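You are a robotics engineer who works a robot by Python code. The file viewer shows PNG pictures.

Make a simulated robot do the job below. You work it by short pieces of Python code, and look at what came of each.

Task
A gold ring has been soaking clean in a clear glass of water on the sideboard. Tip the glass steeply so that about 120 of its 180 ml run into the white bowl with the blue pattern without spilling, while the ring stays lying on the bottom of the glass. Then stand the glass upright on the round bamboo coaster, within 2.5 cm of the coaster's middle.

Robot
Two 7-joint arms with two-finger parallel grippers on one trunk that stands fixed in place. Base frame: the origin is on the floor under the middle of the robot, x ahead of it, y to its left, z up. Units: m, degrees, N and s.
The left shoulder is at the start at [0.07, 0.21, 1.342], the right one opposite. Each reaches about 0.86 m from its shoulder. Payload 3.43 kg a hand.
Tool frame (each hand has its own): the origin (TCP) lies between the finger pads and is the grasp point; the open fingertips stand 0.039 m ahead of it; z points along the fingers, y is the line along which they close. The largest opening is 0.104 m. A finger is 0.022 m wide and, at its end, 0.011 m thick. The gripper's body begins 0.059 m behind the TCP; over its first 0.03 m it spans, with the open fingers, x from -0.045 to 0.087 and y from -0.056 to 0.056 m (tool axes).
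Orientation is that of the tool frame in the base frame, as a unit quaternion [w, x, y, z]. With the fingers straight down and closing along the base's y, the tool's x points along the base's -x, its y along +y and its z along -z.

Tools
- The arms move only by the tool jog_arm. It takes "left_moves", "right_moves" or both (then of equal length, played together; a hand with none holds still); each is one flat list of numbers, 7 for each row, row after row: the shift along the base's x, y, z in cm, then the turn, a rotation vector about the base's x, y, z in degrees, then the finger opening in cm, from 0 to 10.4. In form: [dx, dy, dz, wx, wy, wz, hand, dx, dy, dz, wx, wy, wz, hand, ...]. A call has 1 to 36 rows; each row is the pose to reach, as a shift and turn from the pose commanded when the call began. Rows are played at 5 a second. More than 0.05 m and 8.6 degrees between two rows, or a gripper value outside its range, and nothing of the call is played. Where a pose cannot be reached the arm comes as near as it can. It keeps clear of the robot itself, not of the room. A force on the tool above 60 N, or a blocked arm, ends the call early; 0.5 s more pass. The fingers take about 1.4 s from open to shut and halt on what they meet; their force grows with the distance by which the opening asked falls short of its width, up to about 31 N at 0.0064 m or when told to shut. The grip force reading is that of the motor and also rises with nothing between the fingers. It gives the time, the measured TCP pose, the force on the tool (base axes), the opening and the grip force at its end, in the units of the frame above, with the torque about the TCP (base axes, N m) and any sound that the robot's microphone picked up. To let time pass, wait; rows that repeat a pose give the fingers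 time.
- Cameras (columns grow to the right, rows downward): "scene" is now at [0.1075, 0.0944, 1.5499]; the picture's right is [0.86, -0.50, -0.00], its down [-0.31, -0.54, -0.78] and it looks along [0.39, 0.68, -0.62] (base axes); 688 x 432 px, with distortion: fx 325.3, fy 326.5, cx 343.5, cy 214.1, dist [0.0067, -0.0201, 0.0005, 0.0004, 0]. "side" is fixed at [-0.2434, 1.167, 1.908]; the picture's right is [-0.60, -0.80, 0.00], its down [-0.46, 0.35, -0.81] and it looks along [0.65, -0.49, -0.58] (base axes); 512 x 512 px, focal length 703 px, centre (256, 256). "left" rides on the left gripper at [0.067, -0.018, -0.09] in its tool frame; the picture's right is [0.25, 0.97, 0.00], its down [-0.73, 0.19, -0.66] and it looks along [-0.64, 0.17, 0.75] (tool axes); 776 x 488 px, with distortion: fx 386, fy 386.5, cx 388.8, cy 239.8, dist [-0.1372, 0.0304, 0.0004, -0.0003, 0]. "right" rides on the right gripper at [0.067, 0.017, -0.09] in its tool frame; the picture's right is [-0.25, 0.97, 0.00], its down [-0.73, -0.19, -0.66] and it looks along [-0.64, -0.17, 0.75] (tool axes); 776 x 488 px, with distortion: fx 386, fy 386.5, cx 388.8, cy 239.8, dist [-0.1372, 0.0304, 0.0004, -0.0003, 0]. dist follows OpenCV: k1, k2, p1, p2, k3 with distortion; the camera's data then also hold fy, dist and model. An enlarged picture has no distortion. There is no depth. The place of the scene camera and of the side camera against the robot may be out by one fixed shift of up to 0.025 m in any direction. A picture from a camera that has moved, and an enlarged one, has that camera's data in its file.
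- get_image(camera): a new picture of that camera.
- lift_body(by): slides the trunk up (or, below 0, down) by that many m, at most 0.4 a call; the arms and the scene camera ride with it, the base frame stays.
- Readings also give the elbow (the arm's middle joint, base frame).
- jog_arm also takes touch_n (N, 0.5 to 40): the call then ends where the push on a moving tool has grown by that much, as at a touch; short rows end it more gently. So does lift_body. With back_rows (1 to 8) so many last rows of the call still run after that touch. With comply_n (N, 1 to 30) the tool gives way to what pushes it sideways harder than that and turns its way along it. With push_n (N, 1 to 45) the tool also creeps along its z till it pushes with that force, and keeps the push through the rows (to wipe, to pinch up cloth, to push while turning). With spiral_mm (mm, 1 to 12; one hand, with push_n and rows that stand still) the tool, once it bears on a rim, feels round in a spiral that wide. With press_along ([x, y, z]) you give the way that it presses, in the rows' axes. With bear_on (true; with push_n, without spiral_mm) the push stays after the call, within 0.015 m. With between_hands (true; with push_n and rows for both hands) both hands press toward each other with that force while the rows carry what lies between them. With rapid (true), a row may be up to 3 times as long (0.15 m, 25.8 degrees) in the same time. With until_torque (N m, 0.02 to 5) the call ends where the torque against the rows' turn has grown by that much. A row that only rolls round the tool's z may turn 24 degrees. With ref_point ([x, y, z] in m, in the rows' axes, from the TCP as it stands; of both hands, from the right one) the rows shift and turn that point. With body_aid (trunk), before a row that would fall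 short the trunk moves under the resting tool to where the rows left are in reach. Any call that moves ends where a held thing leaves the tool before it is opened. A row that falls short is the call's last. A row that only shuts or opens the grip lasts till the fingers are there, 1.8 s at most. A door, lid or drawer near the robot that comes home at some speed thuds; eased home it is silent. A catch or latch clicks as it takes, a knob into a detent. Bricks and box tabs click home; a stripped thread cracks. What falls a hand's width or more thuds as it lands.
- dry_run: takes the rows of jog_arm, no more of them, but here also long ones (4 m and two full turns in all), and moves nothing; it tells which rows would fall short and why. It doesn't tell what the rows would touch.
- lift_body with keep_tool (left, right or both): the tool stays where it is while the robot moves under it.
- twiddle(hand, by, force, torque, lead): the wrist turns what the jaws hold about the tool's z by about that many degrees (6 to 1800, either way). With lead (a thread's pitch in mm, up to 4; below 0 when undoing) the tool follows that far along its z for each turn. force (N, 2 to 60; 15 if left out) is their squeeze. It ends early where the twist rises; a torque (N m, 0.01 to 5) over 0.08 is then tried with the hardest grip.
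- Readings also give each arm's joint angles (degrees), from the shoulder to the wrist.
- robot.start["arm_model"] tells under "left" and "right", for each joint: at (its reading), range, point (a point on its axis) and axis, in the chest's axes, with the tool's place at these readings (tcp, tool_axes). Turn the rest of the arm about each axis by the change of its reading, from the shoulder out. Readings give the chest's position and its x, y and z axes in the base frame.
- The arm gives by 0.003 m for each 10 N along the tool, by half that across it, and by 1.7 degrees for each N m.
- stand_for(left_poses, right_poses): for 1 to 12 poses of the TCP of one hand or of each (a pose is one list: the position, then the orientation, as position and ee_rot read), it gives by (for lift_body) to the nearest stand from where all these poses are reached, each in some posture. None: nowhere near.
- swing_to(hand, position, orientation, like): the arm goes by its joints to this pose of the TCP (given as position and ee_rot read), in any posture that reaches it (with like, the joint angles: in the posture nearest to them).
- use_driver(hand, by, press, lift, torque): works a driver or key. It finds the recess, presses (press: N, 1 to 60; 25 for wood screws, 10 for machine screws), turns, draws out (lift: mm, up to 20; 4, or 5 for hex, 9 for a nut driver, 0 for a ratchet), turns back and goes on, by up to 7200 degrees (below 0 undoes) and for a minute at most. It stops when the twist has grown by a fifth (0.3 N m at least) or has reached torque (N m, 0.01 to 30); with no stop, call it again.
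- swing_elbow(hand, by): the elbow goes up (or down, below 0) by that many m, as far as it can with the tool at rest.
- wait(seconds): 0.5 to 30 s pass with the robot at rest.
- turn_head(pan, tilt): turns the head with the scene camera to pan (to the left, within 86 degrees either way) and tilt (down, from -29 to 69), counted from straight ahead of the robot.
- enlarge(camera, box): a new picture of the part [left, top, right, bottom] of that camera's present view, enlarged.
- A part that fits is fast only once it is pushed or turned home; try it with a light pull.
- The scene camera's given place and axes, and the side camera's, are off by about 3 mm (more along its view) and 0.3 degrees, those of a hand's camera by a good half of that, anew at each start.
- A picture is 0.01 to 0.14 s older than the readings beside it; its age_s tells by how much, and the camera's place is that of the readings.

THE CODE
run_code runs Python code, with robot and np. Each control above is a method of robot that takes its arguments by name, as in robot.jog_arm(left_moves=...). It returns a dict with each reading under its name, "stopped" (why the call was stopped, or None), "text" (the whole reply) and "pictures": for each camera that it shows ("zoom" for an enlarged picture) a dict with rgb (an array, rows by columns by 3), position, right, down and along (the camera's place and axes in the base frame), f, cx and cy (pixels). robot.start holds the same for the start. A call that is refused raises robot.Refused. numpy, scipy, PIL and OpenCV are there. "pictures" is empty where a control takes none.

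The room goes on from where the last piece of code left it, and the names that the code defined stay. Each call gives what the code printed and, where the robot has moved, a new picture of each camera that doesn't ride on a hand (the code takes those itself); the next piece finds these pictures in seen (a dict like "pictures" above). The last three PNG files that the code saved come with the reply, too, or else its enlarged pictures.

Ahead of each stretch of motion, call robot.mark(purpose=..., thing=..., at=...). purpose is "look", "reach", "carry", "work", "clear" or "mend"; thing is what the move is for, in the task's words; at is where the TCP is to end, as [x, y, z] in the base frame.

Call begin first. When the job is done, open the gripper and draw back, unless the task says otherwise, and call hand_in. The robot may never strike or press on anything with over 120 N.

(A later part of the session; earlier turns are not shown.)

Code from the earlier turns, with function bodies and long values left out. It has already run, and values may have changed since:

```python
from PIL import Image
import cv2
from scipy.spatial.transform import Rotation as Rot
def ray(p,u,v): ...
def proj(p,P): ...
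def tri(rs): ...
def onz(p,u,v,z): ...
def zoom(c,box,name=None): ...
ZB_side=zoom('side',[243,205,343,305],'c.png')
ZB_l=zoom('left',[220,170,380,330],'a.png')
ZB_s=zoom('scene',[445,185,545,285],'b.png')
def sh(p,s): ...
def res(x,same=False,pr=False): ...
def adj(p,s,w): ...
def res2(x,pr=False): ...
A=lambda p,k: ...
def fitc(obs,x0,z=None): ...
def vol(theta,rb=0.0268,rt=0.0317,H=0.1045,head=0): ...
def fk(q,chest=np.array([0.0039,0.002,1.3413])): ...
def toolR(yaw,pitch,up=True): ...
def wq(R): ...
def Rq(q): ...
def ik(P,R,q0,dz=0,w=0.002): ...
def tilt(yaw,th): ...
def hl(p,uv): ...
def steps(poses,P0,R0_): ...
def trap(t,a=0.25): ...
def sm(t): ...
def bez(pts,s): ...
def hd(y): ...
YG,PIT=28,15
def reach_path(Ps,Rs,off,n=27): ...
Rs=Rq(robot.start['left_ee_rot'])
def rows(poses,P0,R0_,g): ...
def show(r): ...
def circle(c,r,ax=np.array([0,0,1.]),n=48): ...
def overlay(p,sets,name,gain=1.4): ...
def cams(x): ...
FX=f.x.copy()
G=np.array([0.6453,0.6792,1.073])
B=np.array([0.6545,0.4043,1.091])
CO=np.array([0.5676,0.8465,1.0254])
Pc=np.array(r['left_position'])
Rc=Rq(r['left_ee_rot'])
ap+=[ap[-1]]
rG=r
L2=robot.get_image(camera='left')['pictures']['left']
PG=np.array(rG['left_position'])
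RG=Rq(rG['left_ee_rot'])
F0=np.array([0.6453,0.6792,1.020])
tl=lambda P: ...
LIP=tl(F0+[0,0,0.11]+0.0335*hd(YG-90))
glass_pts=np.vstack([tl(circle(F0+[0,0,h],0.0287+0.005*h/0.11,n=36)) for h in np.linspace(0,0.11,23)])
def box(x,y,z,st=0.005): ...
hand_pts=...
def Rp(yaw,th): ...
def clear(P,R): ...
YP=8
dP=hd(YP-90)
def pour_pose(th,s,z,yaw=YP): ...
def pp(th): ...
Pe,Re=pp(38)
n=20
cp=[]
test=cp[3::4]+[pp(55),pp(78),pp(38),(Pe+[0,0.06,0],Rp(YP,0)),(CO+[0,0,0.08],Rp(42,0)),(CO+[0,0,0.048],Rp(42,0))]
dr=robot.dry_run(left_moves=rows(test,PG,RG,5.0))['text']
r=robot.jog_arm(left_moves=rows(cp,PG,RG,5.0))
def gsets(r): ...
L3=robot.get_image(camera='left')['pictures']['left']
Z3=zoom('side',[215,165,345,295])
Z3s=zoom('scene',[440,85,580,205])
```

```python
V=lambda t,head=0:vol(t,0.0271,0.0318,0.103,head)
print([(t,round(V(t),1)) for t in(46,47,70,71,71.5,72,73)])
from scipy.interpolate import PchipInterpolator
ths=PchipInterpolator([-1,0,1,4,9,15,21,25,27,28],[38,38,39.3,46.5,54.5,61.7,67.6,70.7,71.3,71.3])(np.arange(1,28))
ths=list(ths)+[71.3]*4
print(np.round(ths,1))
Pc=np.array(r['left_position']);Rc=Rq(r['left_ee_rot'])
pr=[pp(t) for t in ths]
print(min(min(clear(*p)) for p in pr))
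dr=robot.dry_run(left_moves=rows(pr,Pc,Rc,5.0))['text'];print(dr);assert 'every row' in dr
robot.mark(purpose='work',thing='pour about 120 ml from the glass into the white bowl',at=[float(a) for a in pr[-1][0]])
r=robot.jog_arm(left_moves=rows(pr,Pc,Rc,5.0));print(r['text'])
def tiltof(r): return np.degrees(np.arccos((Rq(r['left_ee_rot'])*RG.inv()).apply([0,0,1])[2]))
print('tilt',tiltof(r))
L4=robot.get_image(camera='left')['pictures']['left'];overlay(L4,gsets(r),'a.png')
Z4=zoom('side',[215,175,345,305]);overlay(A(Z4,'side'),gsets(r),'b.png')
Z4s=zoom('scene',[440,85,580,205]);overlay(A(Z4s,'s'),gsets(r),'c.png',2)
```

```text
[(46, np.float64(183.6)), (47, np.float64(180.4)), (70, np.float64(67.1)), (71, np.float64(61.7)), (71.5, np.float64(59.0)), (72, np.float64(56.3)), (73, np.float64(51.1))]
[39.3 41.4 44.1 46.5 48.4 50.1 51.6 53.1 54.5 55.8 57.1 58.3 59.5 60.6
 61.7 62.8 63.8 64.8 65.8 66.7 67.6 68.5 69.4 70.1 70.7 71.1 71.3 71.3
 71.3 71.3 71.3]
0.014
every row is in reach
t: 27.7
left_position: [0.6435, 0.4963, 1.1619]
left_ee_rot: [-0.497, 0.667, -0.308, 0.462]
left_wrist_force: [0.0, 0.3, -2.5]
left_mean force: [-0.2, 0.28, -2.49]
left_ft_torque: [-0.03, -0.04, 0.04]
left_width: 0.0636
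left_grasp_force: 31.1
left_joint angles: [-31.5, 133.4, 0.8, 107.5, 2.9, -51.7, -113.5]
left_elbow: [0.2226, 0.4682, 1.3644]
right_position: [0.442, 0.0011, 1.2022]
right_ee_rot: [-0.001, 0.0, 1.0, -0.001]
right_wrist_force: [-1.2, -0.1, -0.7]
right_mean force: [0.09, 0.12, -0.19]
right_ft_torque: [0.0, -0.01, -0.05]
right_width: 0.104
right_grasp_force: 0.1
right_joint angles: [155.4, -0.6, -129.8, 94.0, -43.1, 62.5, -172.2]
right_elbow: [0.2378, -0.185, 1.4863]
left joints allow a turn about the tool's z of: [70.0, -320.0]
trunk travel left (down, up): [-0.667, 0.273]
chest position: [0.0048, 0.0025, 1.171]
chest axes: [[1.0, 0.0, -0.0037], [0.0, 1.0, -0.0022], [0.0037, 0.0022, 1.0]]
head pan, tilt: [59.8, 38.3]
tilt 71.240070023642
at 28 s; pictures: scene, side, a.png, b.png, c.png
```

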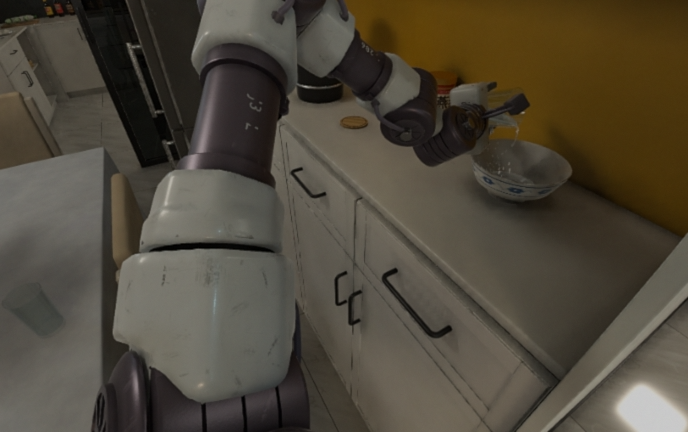

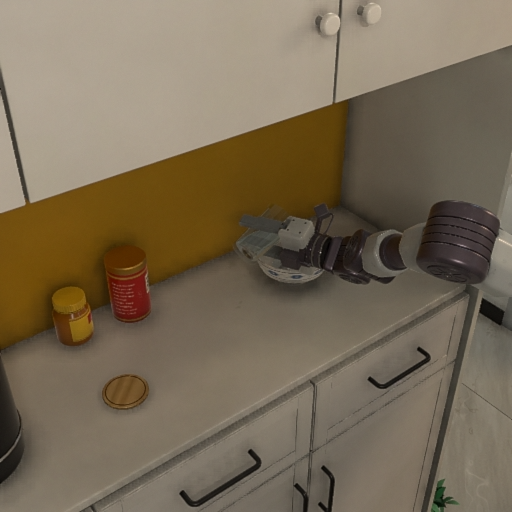

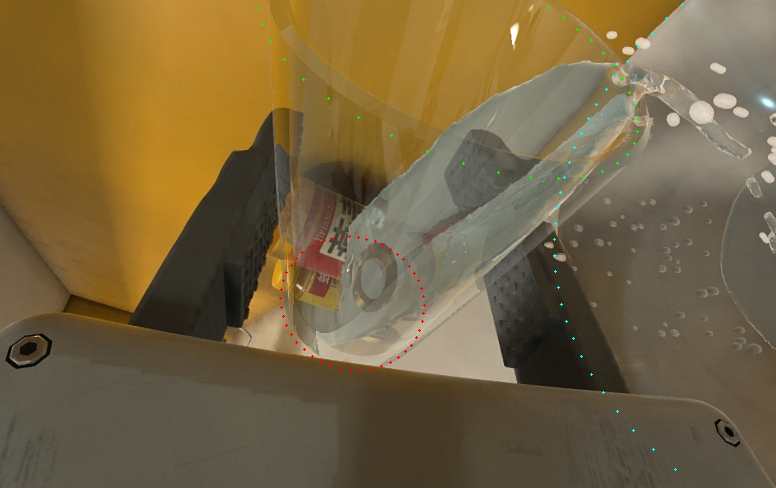

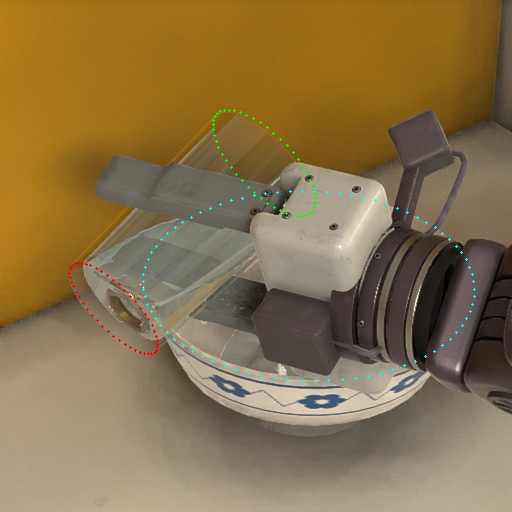

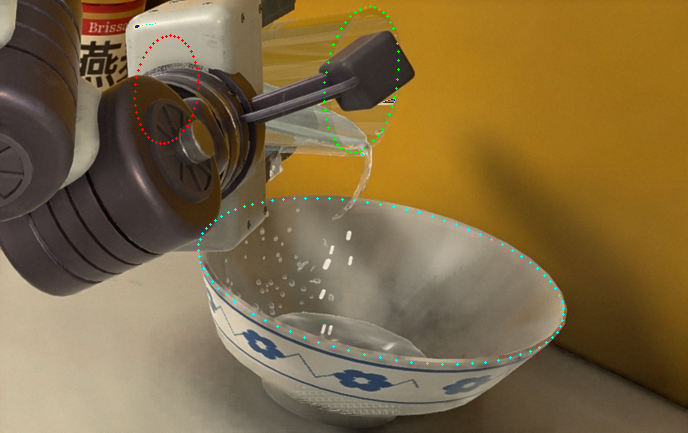

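```python
def wline(r,head):
    P=np.array(r['left_position']);R=Rq(r['left_ee_rot'])
    a=R.apply(tl(circle(F0+[0,0,.007],0.0271,n=120)))+P;b=R.apply(tl(circle(F0+[0,0,.11],0.0318,n=120)))+P
    z=b[:,2].min()+head;t=(z-a[:,2])/(b[:,2]-a[:,2]);m=(t>=0)&(t<=1)
    return (a+(b-a)*t[:,None])[m]
ws=[wline(r,h) for h in(0,0.003,0.006)]
overlay(L4,ws,'a.png');overlay(A(Z4,'side'),ws,'b.png');overlay(A(Z4s,'s'),ws,'c.png',2)
print([round(V(71.24,h),1) for h in(0,0.003,0.006)])
```

```text
[np.float64(60.4), np.float64(76.1), np.float64(92.9)]
at 28 s; pictures: a.png, b.png, c.png
```

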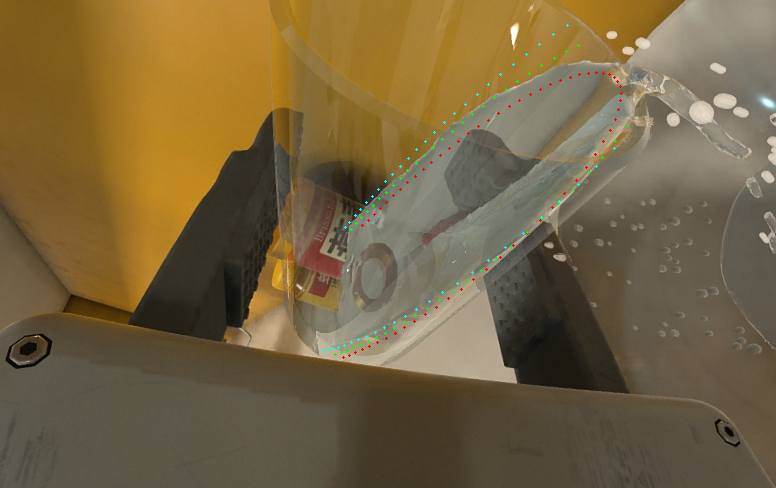

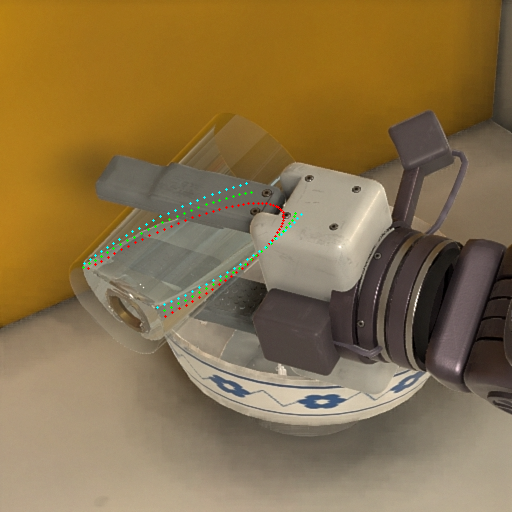

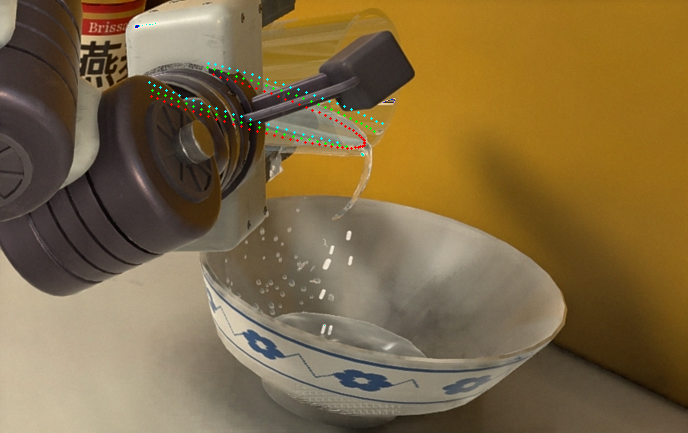

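```python
L5=robot.get_image(camera='left')['pictures']['left'];Z5s=zoom('scene',[440,85,580,205]);Z5=zoom('side',[215,205,325,315])
print('water',fitc([(A(Z4s,'s'),[(277,317),(305,312),(345,315),(390,329),(425,353)]),(L4,[(722,255),(731,205),(750,186),(733,302),(775,346)])],[.654,.404,1.05,.05]))
print('floor',fitc([(L3,[(615,340),(635,300),(685,288),(735,312),(760,365),(735,405),(630,385)]),(A(ZB_l,'l'),[(347,165),(365,135),(470,150),(484,185),(465,213),(420,225),(370,205)]),(A(ZB_s,'s'),[(240,263),(280,249),(330,262),(364,300)]),(A(ZB_side,'side'),[(185,325),(215,307),(255,302),(300,310),(325,328)])],[.654,.404,1.03,.03]))
overlay(L5,ws,'a.png');overlay(A(Z5,'side'),[],'b.png');overlay(A(Z5s,'s'),[],'c.png',2)
```

```text
water (array([0.6517, 0.4025, 1.0408, 0.0466]), array([-0.9, -0.2,  0.3,  0.5, -0.1,  0.4,  1. , -1.6,  0.8, -0.3]))
floor (array([0.6524, 0.4039, 1.0242, 0.0324]), array([-1.6, -1. , -0.1,  0.5,  1.6,  1.3,  0. , -0.4, -1.4, -0.1,  1.4,
        0.7,  0.6, -0.8, -0.5, -0.3,  0.8,  1. ,  0.5, -0.1, -1. , -0.4,
       -0.8]))
at 31 s; pictures: a.png, b.png, c.png
```

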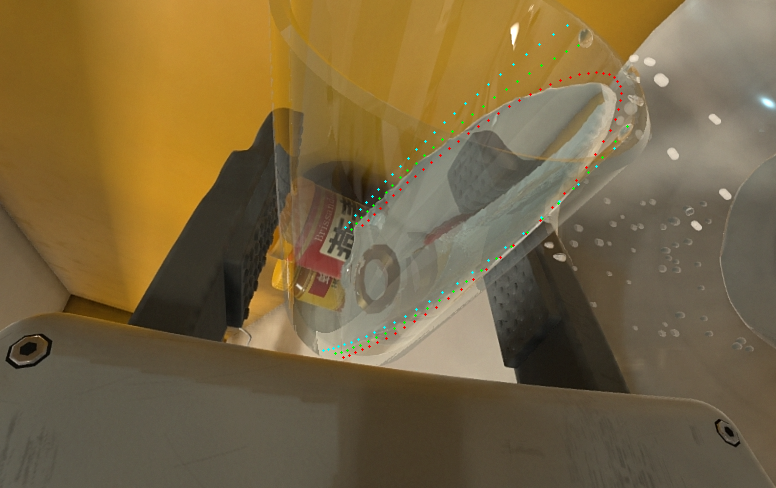

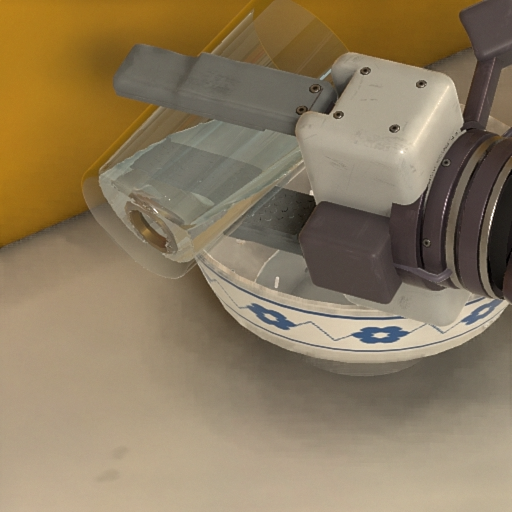

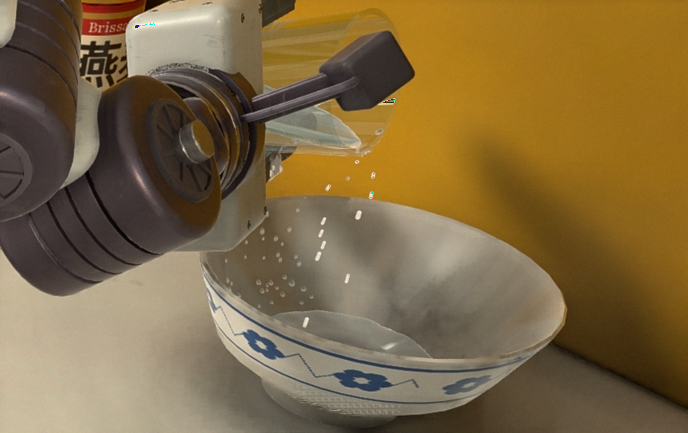

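```python
Z6s=zoom('scene',[480,150,550,194]);Z6l=zoom('left',[620,170,776,360]);Z6=zoom('side',[225,205,305,285])
overlay(Z6l,[],'a.png',1.8);overlay(A(Z6,'side'),[],'b.png');overlay(A(Z6s,'s'),[],'c.png',2.3)
L6=robot.get_image(camera='left')['pictures']['left']
```

```text
at 34 s; pictures: a.png, b.png, c.png
```

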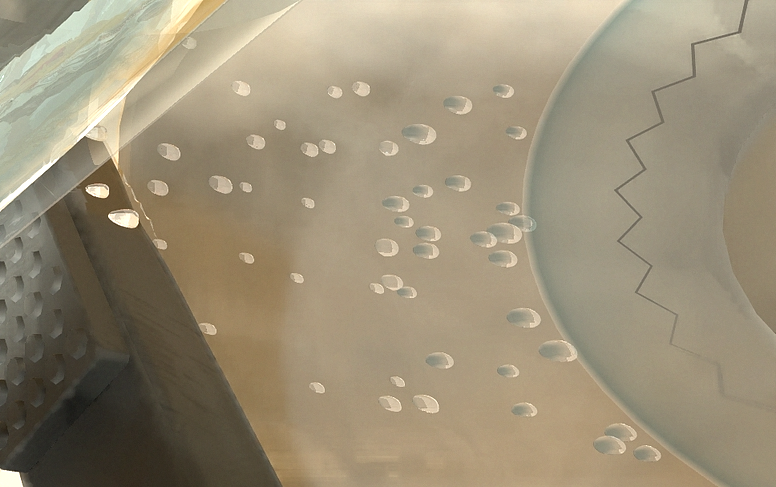

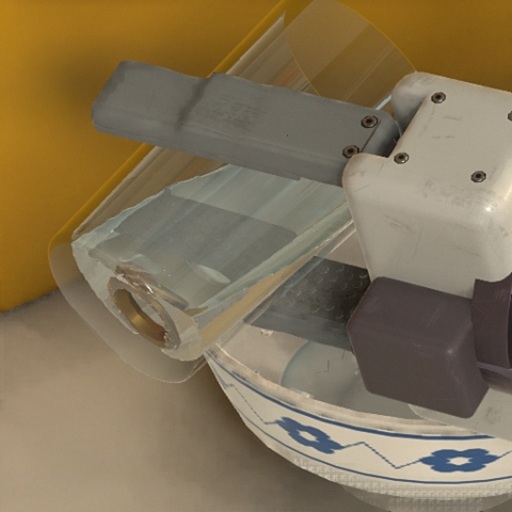

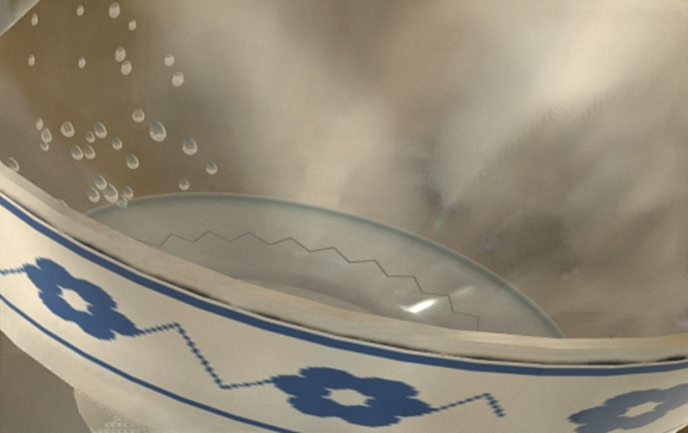

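```python
def AL(p,r):
    Rr=Rq(r['left_ee_rot'])*Rs.inv();return adj(p,Rr.apply(FX[15:18]),Rr.apply(FX[18:21]))
obs=[(A(Z6s,'s'),[(88,212),(140,196),(200,192),(270,197),(340,211),(420,236),(490,271),(540,311),(562,335)]),(AL(Z6l,r),[(622,2),(560,78),(532,140),(523,200),(540,295),(610,398),(715,484)]),(A(Z6,'side'),[(281,383),(290,362),(306,343)])]
print(fitc(obs,[.654,.404,1.05,.05]))
for p,pts in obs:
    print([(z,round(np.mean([np.linalg.norm(onz(p,u,v,z)[:2]-B[:2]) for u,v in pts]),4)) for z in(1.04,1.043,1.046,1.05)])
# outer profile from silhouette
p=A(Z5s,'s')
for uv in[(200,255),(208,300),(216,328),(235,356),(260,378),(265,394),(566,315),(535,358),(515,383),(490,400)]:
    o,d=ray(p,*uv);t=np.linspace(.4,.9,2000);Q=o+t[:,None]*d;rr=np.linalg.norm(Q[:,:2]-B[:2],axis=1)
    k=np.argmin(rr-0.77*Q[:,2]);print(uv,round(rr[k],4),round(Q[k,2],4))
ws=[wline(r,h) for h in(0,0.002,0.004)]
Z7l=zoom('left',[270,40,670,380]);overlay(AL(Z7l,r),ws+gsets(r)[:2],'a.png');overlay(A(Z6,'side'),ws+gsets(r)[:2],'b.png')
Z7s=zoom('scene',[480,105,530,137]);overlay(A(Z7s,'s'),ws+gsets(r)[:2],'c.png',2)
```

```text
(array([0.6529, 0.4036, 1.0414, 0.0511]), array([-0.7,  0.1,  0.1,  0. , -0.2,  0.3,  0.3, -0.1,  0.2,  0.3,  0.4,
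        0.4,  0.2,  0.3,  0. , -0.1,  0.1, -0.6, -0.9]))
[(1.04, np.float64(0.0519)), (1.043, np.float64(0.0475)), (1.046, np.float64(0.0433)), (1.05, np.float64(0.0383))]
[(1.04, np.float64(0.0509)), (1.043, np.float64(0.05)), (1.046, np.float64(0.049)), (1.05, np.float64(0.0478))]
[(1.04, np.float64(0.0495)), (1.043, np.float64(0.0484)), (1.046, np.float64(0.0475)), (1.05, np.float64(0.0468))]
(200, 255) 0.0906 1.0999
(208, 300) 0.0808 1.0743
(216, 328) 0.0727 1.0576
(235, 356) 0.058 1.0397
(260, 378) 0.0402 1.0248
(265, 394) 0.0346 1.0142
(566, 315) 0.0923 1.113
(535, 358) 0.0897 1.0893
(515, 383) 0.0873 1.0744
(490, 400) 0.0807 1.0607
at 37 s; pictures: a.png, b.png, c.png
```

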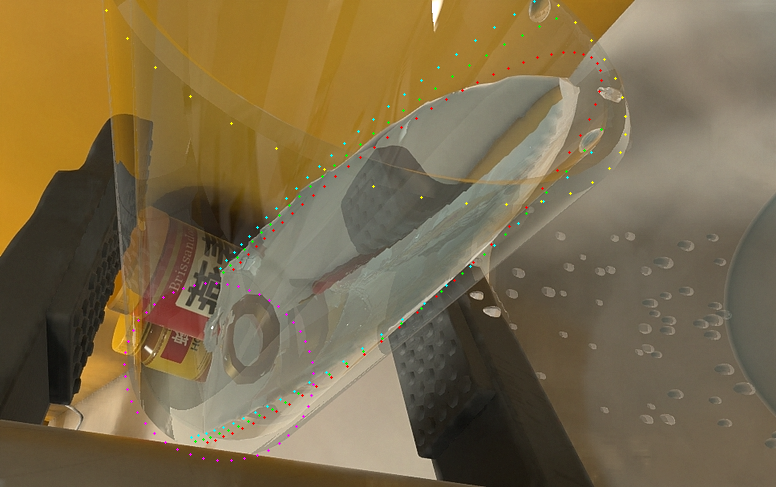

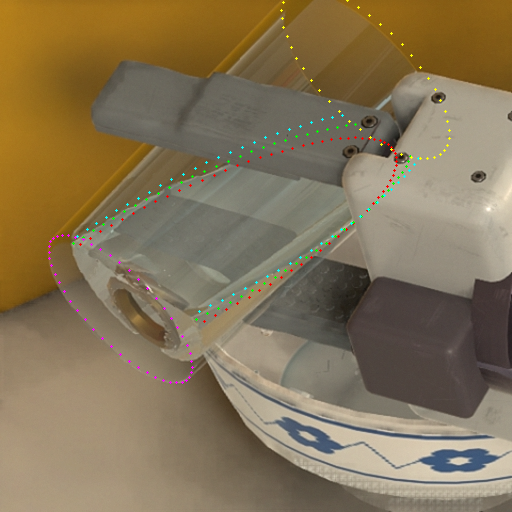

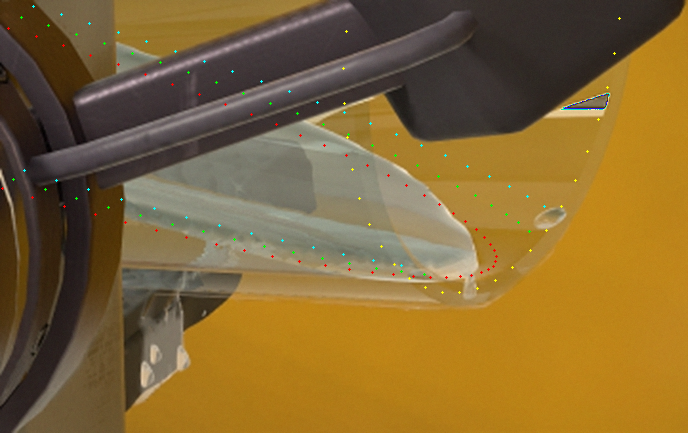

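```python
from scipy.optimize import brentq
r38={'left_position':[0.6424,0.5015,1.1619],'left_ee_rot':[-0.298,0.762,-0.147,0.556]}
t38=tiltof(r38);h38=brentq(lambda h:V(t38,h)-180,-.03,0);print(t38,h38)
def crop(p,box,k):
    q=dict(p);l,t,rr,b=box
    q['rgb']=cv2.resize(p['rgb'][t:b,l:rr],None,fx=k,fy=k,interpolation=cv2.INTER_CUBIC)
    q['f']=p['f']*k;q['fy']=p.get('fy',p['f'])*k;q['cx']=(p['cx']-l+.5)*k-.5;q['cy']=(p['cy']-t+.5)*k-.5;return q
overlay(crop(AL(L3,r38),(260,0,670,380),2),[wline(r38,h38+h) for h in(0,.002,.004)]+gsets(r38)[:2],'a.png')
overlay(crop(AL(L2,rG),(260,0,670,380),2),[circle(F0+[0,0,.0768+h],.0303) for h in(0,.002,.004)]+gsets(rG)[:2],'b.png',1.8)
overlay(crop(AL(L6,r),(260,0,670,380),2),ws+gsets(r)[:2],'c.png')
for p,rr in((L2,rG),(L3,r38),(L6,r)):
    print(np.round(Rq(rr['left_ee_rot']).inv().apply(p['position']-rr['left_position']),4),np.round(Rq(rr['left_ee_rot']).inv().apply(p['along']),4))
```

```text
38.03887315120068 -0.007081012765729833
[ 0.0672 -0.0164 -0.0896] [-0.6355  0.1671  0.7538]
[ 0.0663 -0.0169 -0.0887] [-0.6365  0.1636  0.7537]
[ 0.0671 -0.0155 -0.0887] [-0.6352  0.1643  0.7547]
at 37 s; pictures: a.png, b.png, c.png
```

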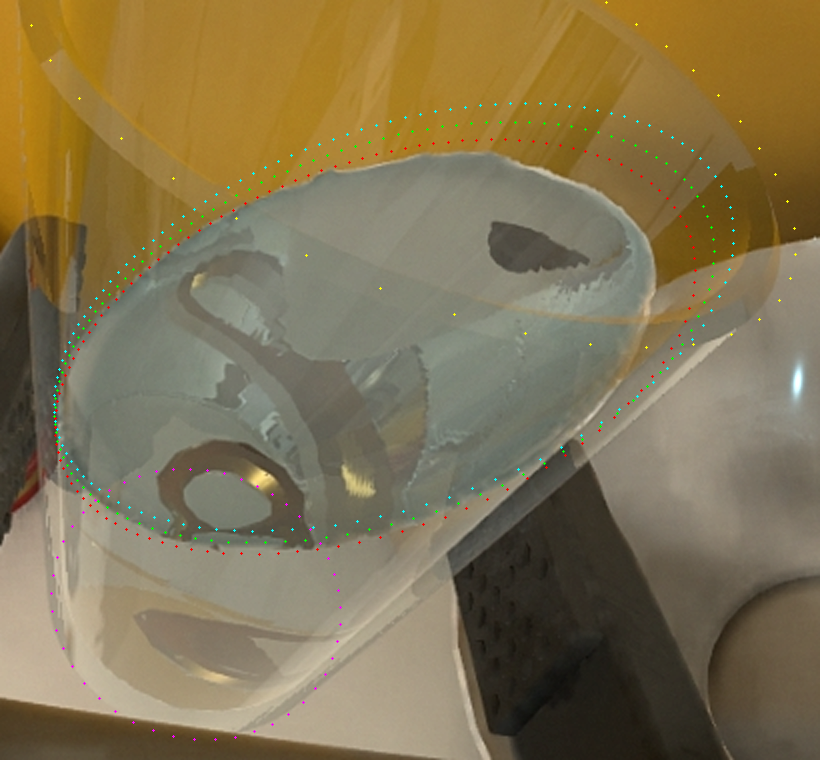

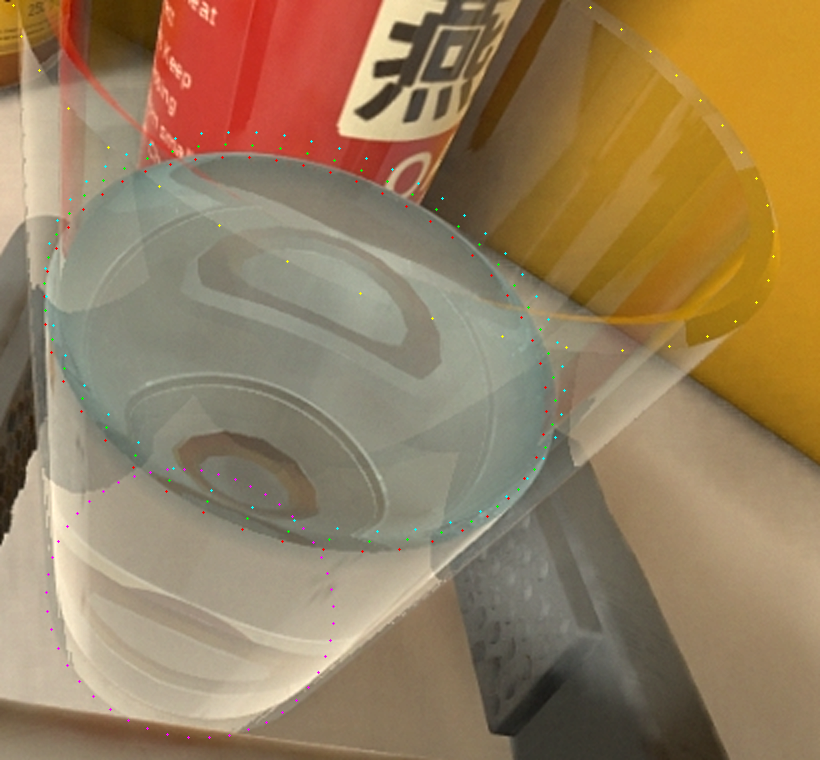

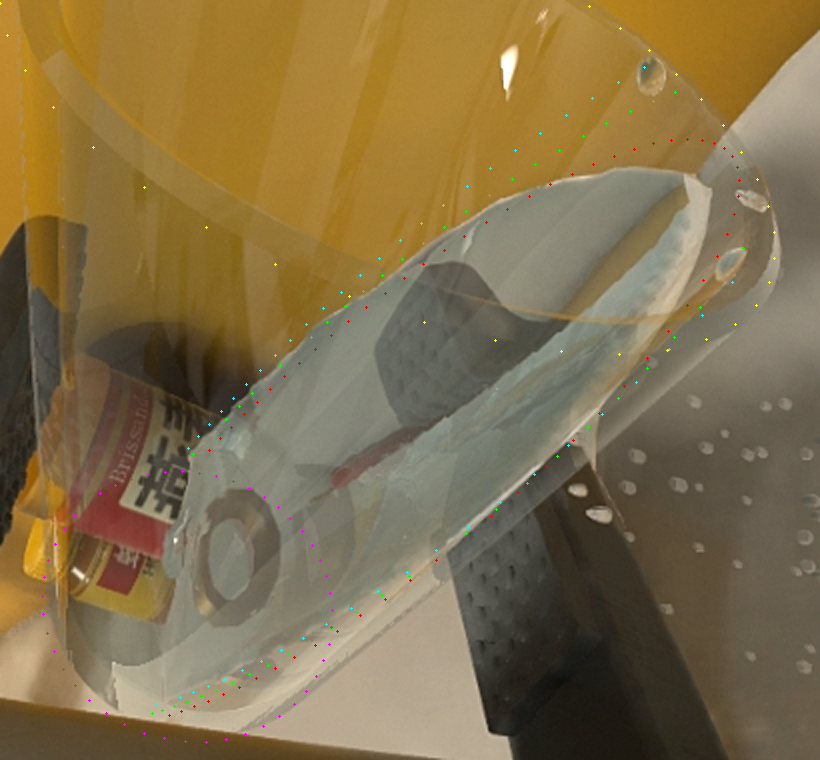

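```python
Pc=np.array(r['left_position']);Rc=Rq(r['left_ee_rot'])
pr=[pour_pose(71.3+2.2*sm(i/5),-.024+.012*sm(i/5),1.148+.001*sm(i/5)) for i in range(1,13)]
print([clear(*p) for p in pr[:5]])
robot.mark(purpose='work',thing='pour the rest of the 120 ml into the white bowl',at=[float(a) for a in pr[-1][0]])
r=robot.jog_arm(left_moves=rows(pr,Pc,Rc,5.0));show(r);print(r.get('left_mean force'),'tilt',tiltof(r))
ws=[wline(r,h) for h in(0,0.002,0.004)]
print([round(V(tiltof(r),h),1) for h in(0,0.002,0.004)])
L8=robot.get_image(camera='left')['pictures']['left'];Z8s=zoom('scene',[440,85,580,205]);Z8=zoom('side',[205,205,325,325])
overlay(crop(AL(L8,r),(260,0,776,380),2),ws+gsets(r)[:2],'a.png');overlay(A(Z8,'side'),ws,'b.png');overlay(A(Z8s,'s'),[],'c.png',2)
```

```text
[[0.037, 0.015], [0.037, 0.015], [0.038, 0.015], [0.038, 0.015], [0.038, 0.015]]
{'stopped': None, 't': 39.7, 'left_position': [0.6463, 0.4806, 1.1639], 'left_ee_rot': [-0.508, 0.66, -0.319, 0.452], 'left_wrist_force': [0.7, 0.6, -2.5], 'left_ft_torque': [-0.01, -0.03, -0.01], 'left_width': 0.0636, 'left_grasp_force': 31.0, 'left_joint angles': [-32.7, 132.3, 5.9, 108.7, -1.7, -54.1, -115.2], 'left_elbow': [0.2264, 0.4683, 1.3593], 'right_position': [0.442, 0.0011, 1.2023], 'right_wrist_force': [-0.3, -0.3, 0.4], 'chest position': [0.0049, 0.0018, 1.1731]}
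[0.02, -0.08, -2.33] tilt 73.48147825365561
[np.float64(48.7), np.float64(58.5), np.float64(69.0)]
at 40 s; pictures: scene, side, a.png, b.png, c.png
```

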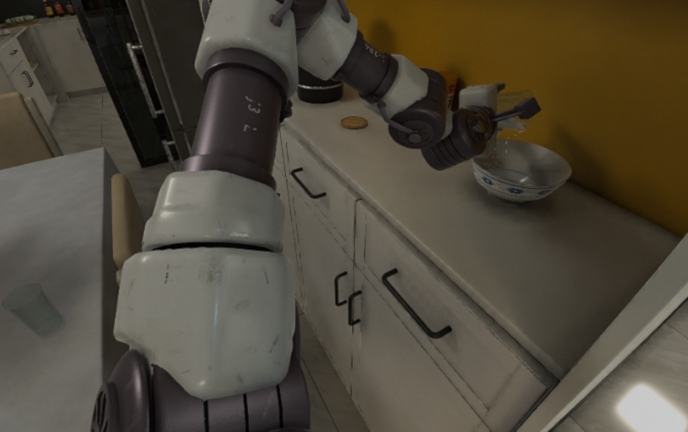

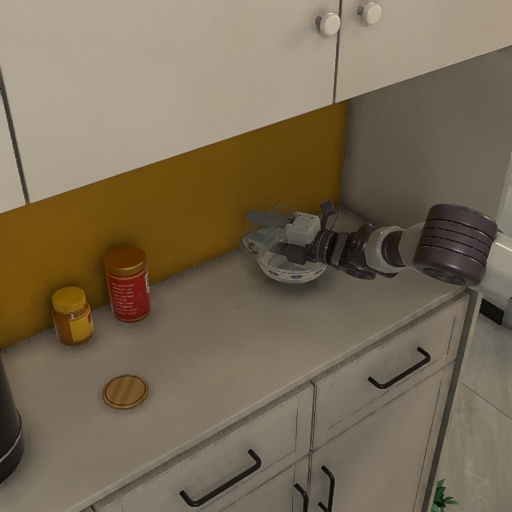

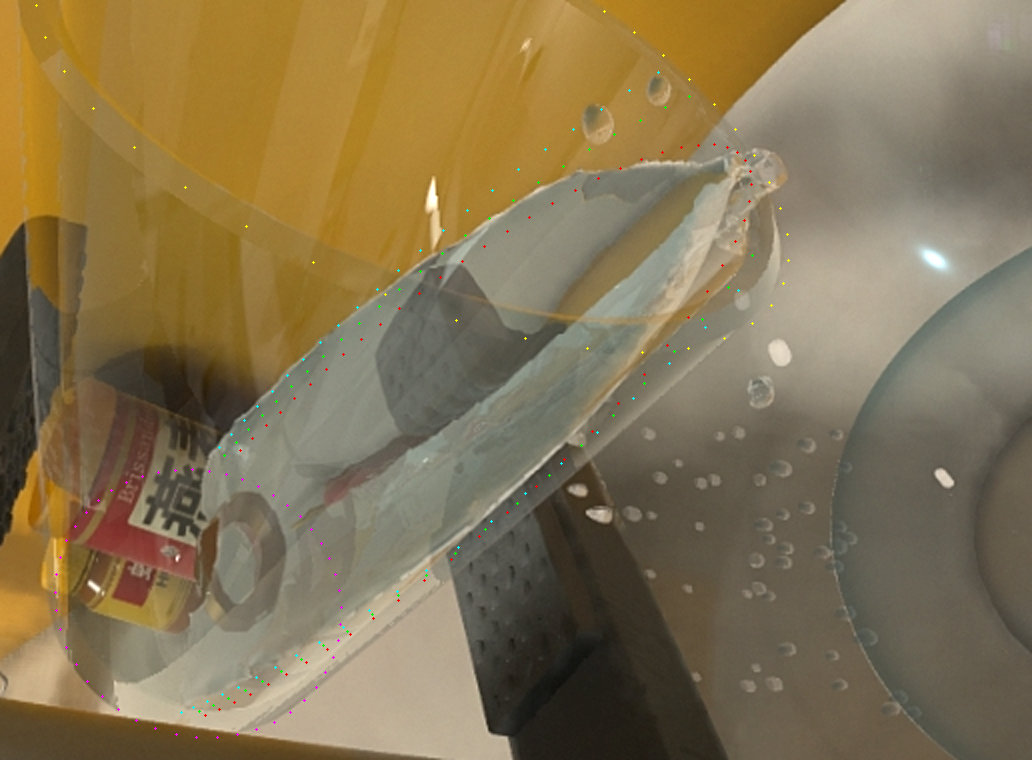

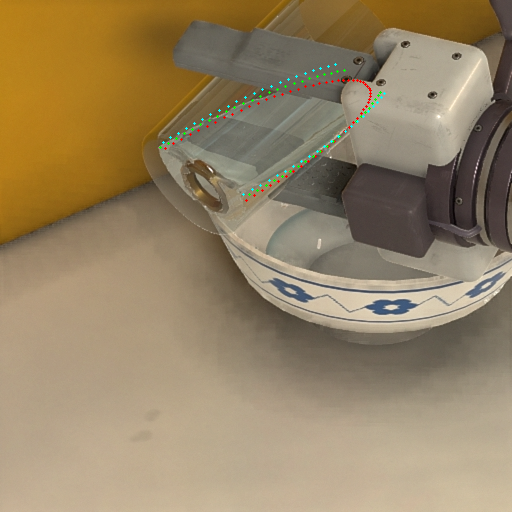

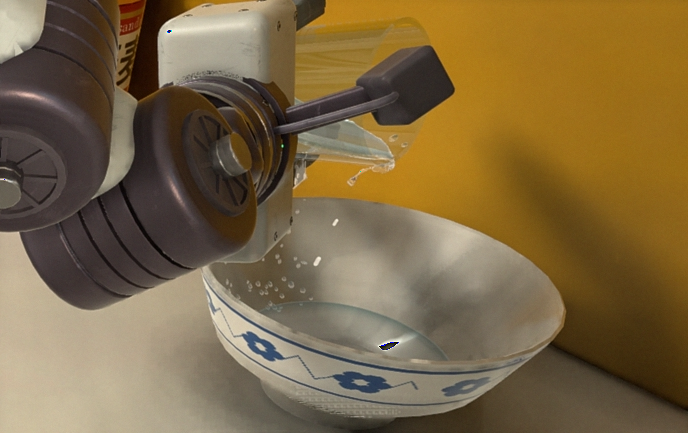

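```python
Pc=np.array(r['left_position']);Rc=Rq(r['left_ee_rot'])
YC=42;RC=Rp(YC,0);PCo=CO-RC.apply(tl(F0));Pab=PCo+[0,0,0.012]
n=28;cp=[]
for i in range(1,n+1):
    s=sm((i-4)/(n-4))
    P=bez([Pc,Pc+[0,0.07,0.01],Pab+[0,0,0.07],Pab],s)+[0,0,0.006*sm(i/5)*(1-s)]
    cp.append((P,Rp(YP+(YC-YP)*sm((i-8)/(n-10)),73.5*(1-sm(i/14)))))
print(steps(cp,Pc,Rc),[clear(*p) for p in cp[:18]])
dr=robot.dry_run(left_moves=rows(cp,Pc,Rc,5.0))['text'];print(dr)
assert 'every row' in dr and min(min(clear(*p)) for p in cp)>0.011
robot.mark(purpose='carry',thing='glass, to the bamboo coaster',at=[float(a) for a in PCo])
r=robot.jog_arm(left_moves=rows(cp,Pc,Rc,5.0));show(r);print(Pab,'tilt',tiltof(r))
def lvl(r,ml):
    h=brentq(lambda h:np.pi*h*((.0271)**2+.0271*(.0271+.0456*h)+(.0271+.0456*h)**2)/3*1e6-ml,0,.1)
    return Rq(r['left_ee_rot']).apply(tl(circle(F0+[0,0,.007+h],.0271+.0456*h)))+r['left_position']
S=[lvl(r,60)]+gsets(r)[:2]+[circle(CO,.0339)]
L9=robot.get_image(camera='left')['pictures']['left'];Z9=zoom('side',[70,315,180,425]);Z9b=zoom('side',[243,205,343,305])
overlay(AL(L9,r),S,'a.png');overlay(A(Z9,'side'),S,'b.png');overlay(Z9b,[],'c.png')
```

```text
(np.float64(0.032491791450773105), np.float64(7.821428571428579)) [[0.037, 0.014], [0.037, 0.015], [0.036, 0.016], [0.033, 0.016], [0.028, 0.015], [0.024, 0.017], [0.023, 0.021], [0.023, 0.027], [0.026, 0.033], [0.033, 0.04], [0.045, 0.048], [0.063, 0.059], [0.086, 0.075], [0.113, 0.094], [0.144, 0.117], [0.175, 0.142], [0.206, 0.168], [0.235, 0.191]]
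every row is in reach
{'stopped': None, 't': 49.1, 'left_position': [0.5677, 0.8493, 1.0869], 'left_ee_rot': [-0.219, 0.743, 0.285, 0.565], 'left_wrist_force': [-0.6, -0.2, -2.2], 'left_ft_torque': [0.0, 0.01, -0.02], 'left_width': 0.0636, 'left_grasp_force': 30.7, 'left_joint angles': [-54.2, 109.8, 20.5, 50.8, -2.9, -9.8, -54.4], 'left_elbow': [0.1926, 0.5414, 1.2274], 'right_position': [0.4419, 0.0013, 1.2023], 'right_wrist_force': [0.2, -0.4, 0.0], 'chest position': [0.0036, 0.0039, 1.1719]}
[0.56869256 0.84831833 1.0882    ] tilt 0.31346877635825227
at 49 s; pictures: scene, side, a.png, b.png, c.png
```

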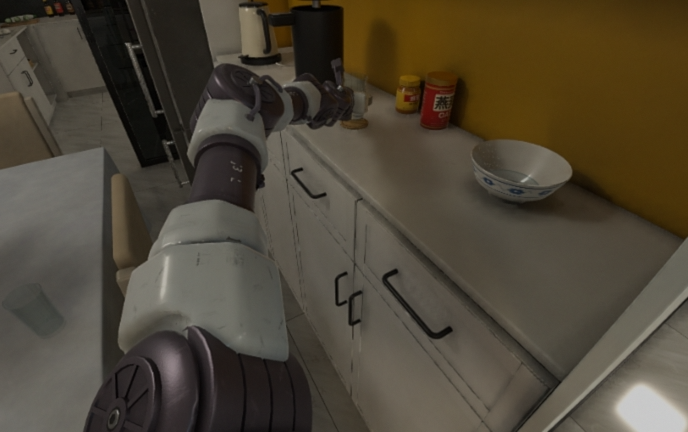

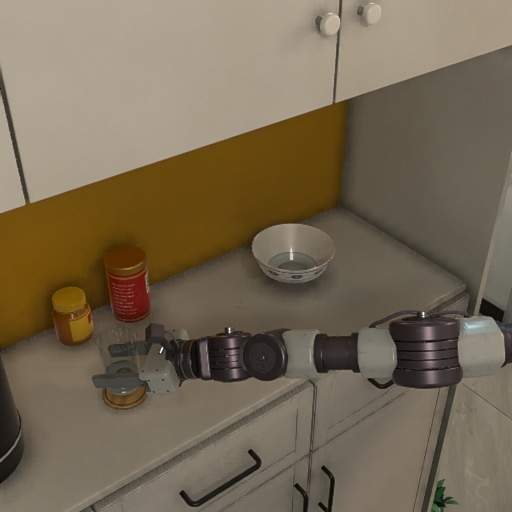

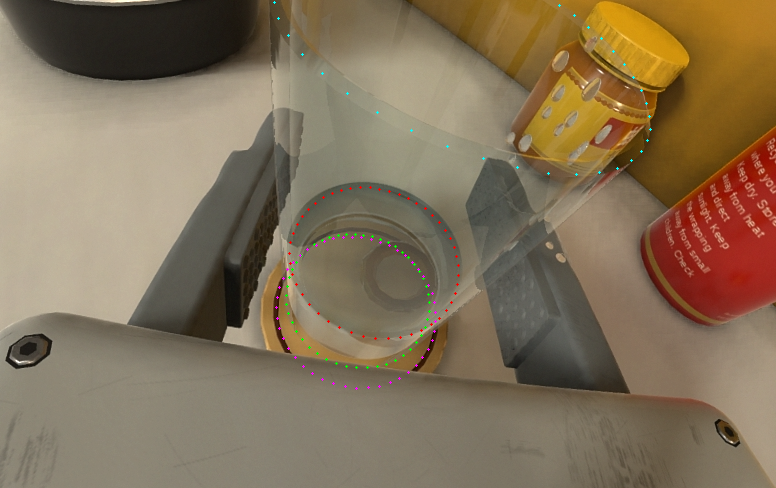

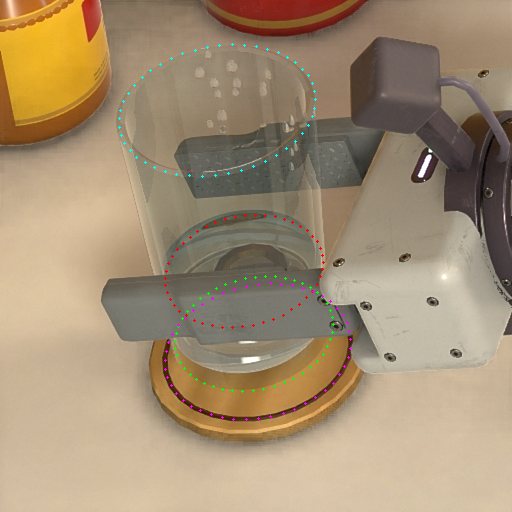

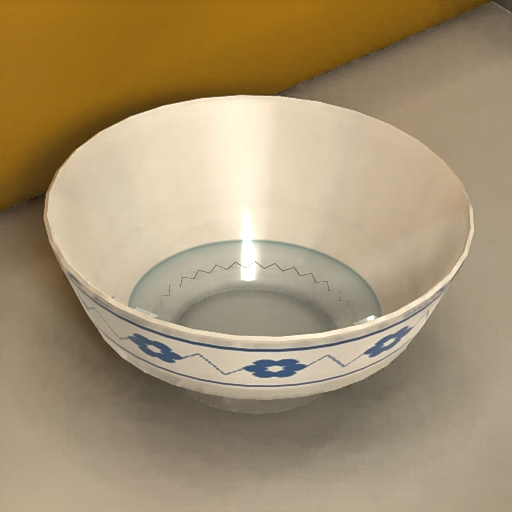

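```python
Pc=np.array(r['left_position']);Rc=Rq(r['left_ee_rot'])
robot.mark(purpose='carry',thing='glass, onto the bamboo coaster',at=[float(a) for a in PCo])
dn=[(np.array([PCo[0],PCo[1],Pc[2]-d/1000]),RC) for d in(3,6,8,9.3,10.3,11.3,12.3,13.3,14.3,15.3,16.3)]
r=robot.jog_arm(left_moves=rows(dn,Pc,Rc,5.0),touch_n=2.5);show(r)
Z10=zoom('side',[70,315,180,425]);overlay(Z10,[],'a.png')
Z10s=zoom('scene',[325,75,385,135]);overlay(Z10s,[],'b.png',2)
```

```text
{'stopped': "stopped in row 9 (left hand): the force on the tool changed by as much as was asked; the commanded pose now lies on the row's line, as far along as the tool got", 't': 51.5, 'left_position': [0.5693, 0.8469, 1.0767], 'left_ee_rot': [-0.22, 0.741, 0.284, 0.568], 'left_wrist_force': [1.2, -0.8, 0.3], 'left_ft_torque': [-0.02, -0.07, 0.02], 'left_width': 0.0636, 'left_grasp_force': 31.1, 'left_joint angles': [-56.5, 109.8, 20.7, 51.0, -1.1, -11.0, -53.4], 'left_elbow': [0.1956, 0.5417, 1.2236], 'right_position': [0.4419, 0.001, 1.2022], 'right_wrist_force': [0.4, 0.4, -0.7], 'chest position': [0.0034, 0.0034, 1.1719]}
at 51 s; pictures: scene, side, a.png, b.png
```

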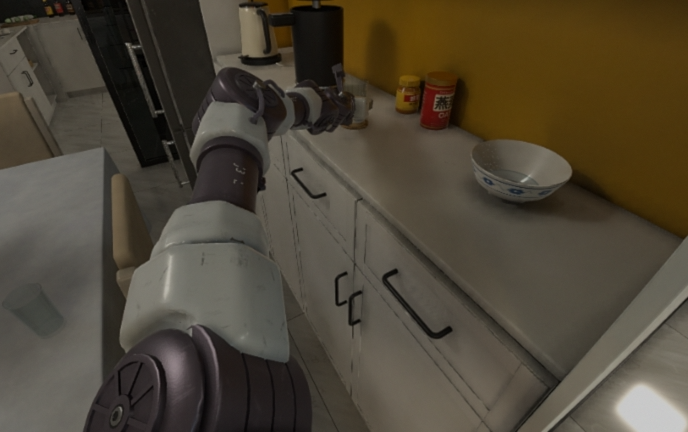

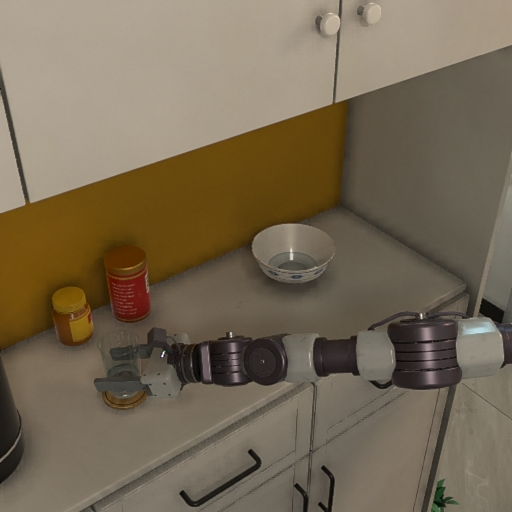

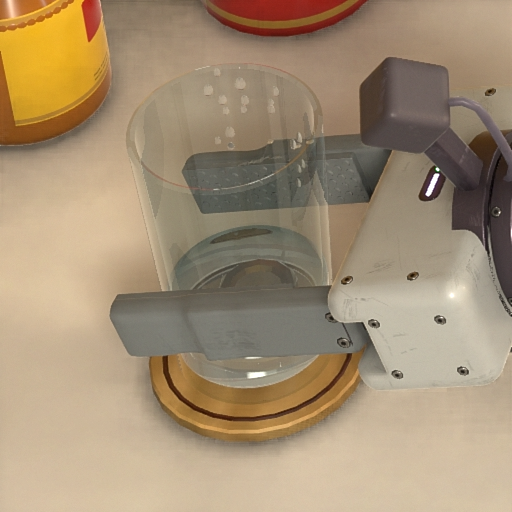

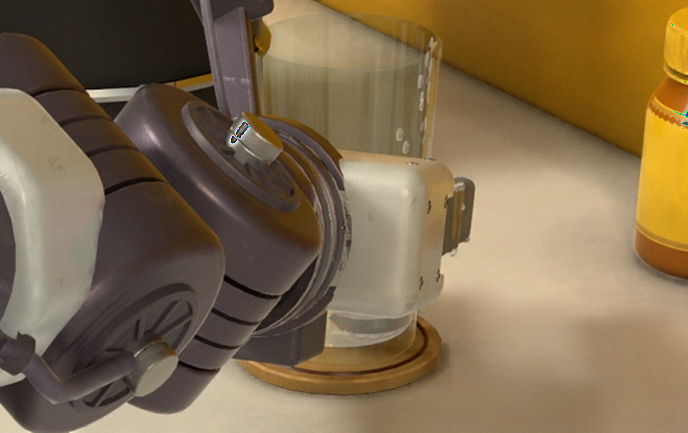

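```python
Pc=np.array(r['left_position']);Rc=Rq(r['left_ee_rot'])
D=-0.14*hd(YC)+[0,0,0.06]
bk=[(Pc,Rc)]+[(Pc+D*sm(i/7),Rc) for i in range(1,8)]
dr=robot.dry_run(left_moves=rows(bk,Pc,Rc,10.4))['text'];print(dr);assert 'every row' in dr
robot.mark(purpose='clear',thing='glass on the coaster',at=[float(a) for a in Pc+D])
r=robot.jog_arm(left_moves=rows(bk,Pc,Rc,10.4));show(r)
S=[circle(CO,.0287),circle(CO+[0,0,.11],.0337),circle(CO+[0,0,.007+.0249],.0282)]
Z11=zoom('side',[70,315,180,425]);overlay(A(Z11,'side'),S,'a.png')
Z11l=zoom('left',[270,30,490,230]);overlay(AL(Z11l,r),S,'b.png')
Z11c=zoom('side',[150,200,370,420]);overlay(Z11c,[],'c.png')
```

```text
every row is in reach
{'stopped': None, 't': 54.2, 'left_position': [0.4642, 0.7536, 1.1375], 'left_ee_rot': [-0.22, 0.741, 0.283, 0.567], 'left_wrist_force': [0.5, -0.4, 0.3], 'left_ft_torque': [0.0, -0.01, 0.01], 'left_width': 0.1038, 'left_grasp_force': 0.0, 'left_joint angles': [-16.3, 71.9, 51.6, 94.4, -42.3, -42.3, -97.0], 'left_elbow': [0.0647, 0.5546, 1.0841], 'right_position': [0.4419, 0.0012, 1.2022], 'right_wrist_force': [0.0, -0.1, 0.0], 'chest position': [0.0025, 0.0034, 1.1727]}
at 54 s; pictures: scene, side, a.png, b.png, c.png
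```

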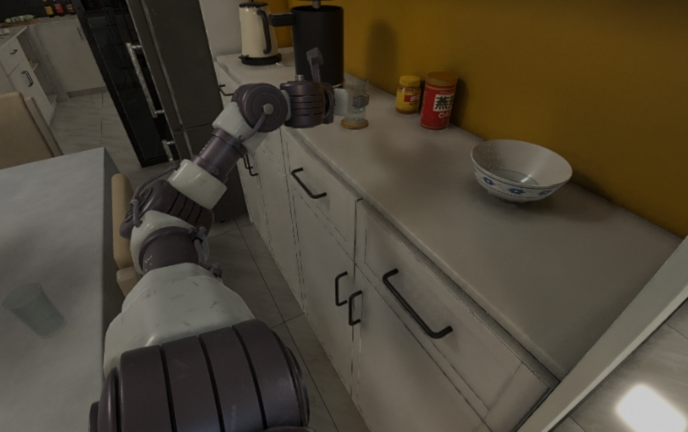

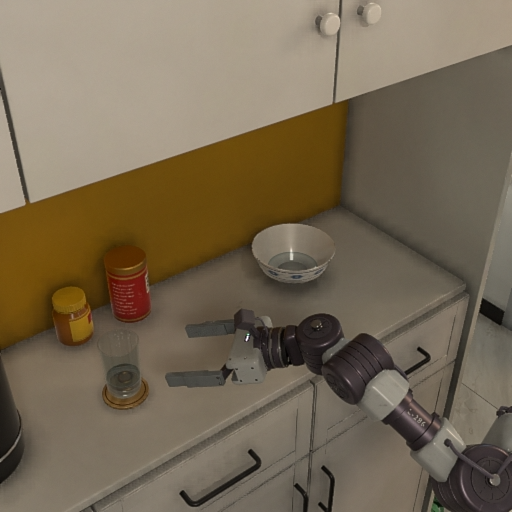

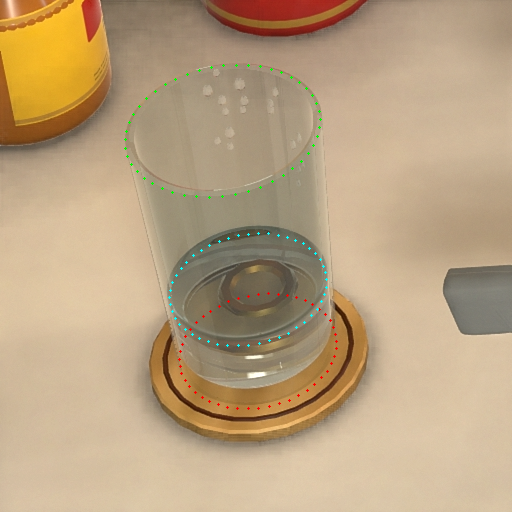

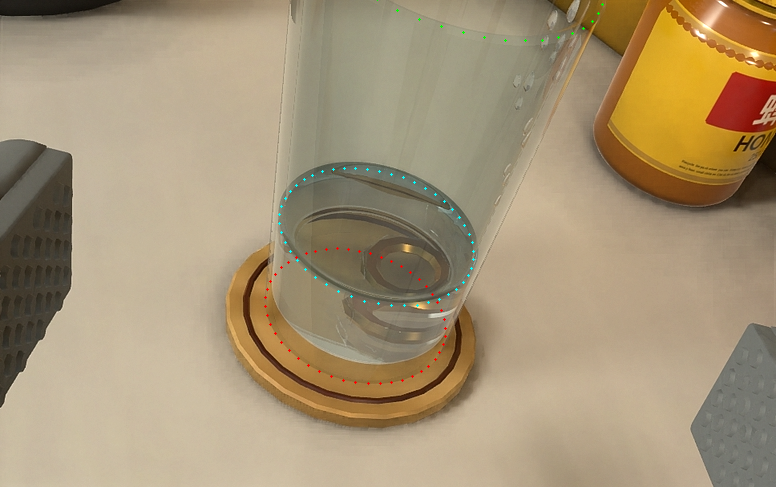

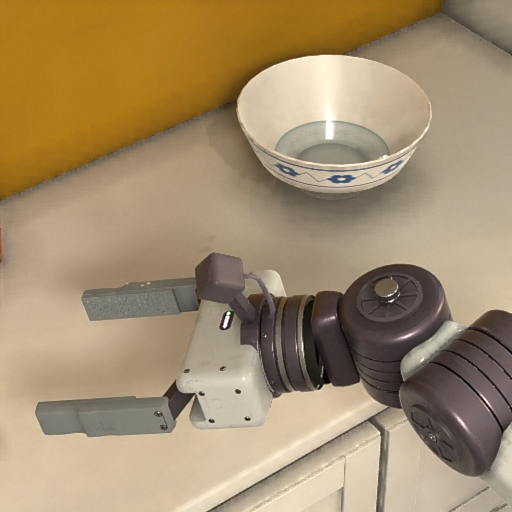

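```python
Z12=zoom('side',[205,230,305,330]);overlay(Z12,[],'a.png',1.5)
now=np.mean([robot.get_image(camera='side')['pictures']['side']['rgb'].astype(float) for _ in range(3)],0);st=robot.start['pictures']['side']['rgb'].astype(float)
a,b=st[220:340,200:350],now[220:340,200:350]
im=np.hstack([a*1.5,b*1.5,128+6*(b-a*np.median(b/np.maximum(a,1)))]).clip(0,255).astype(np.uint8)
Image.fromarray(cv2.resize(im,None,fx=3,fy=3,interpolation=cv2.INTER_CUBIC)).save('b.png')
Z12s=zoom('scene',[430,125,590,225]);overlay(Z12s,[],'c.png',2)
```

```text
at 54 s; pictures: a.png, b.png, c.png
```

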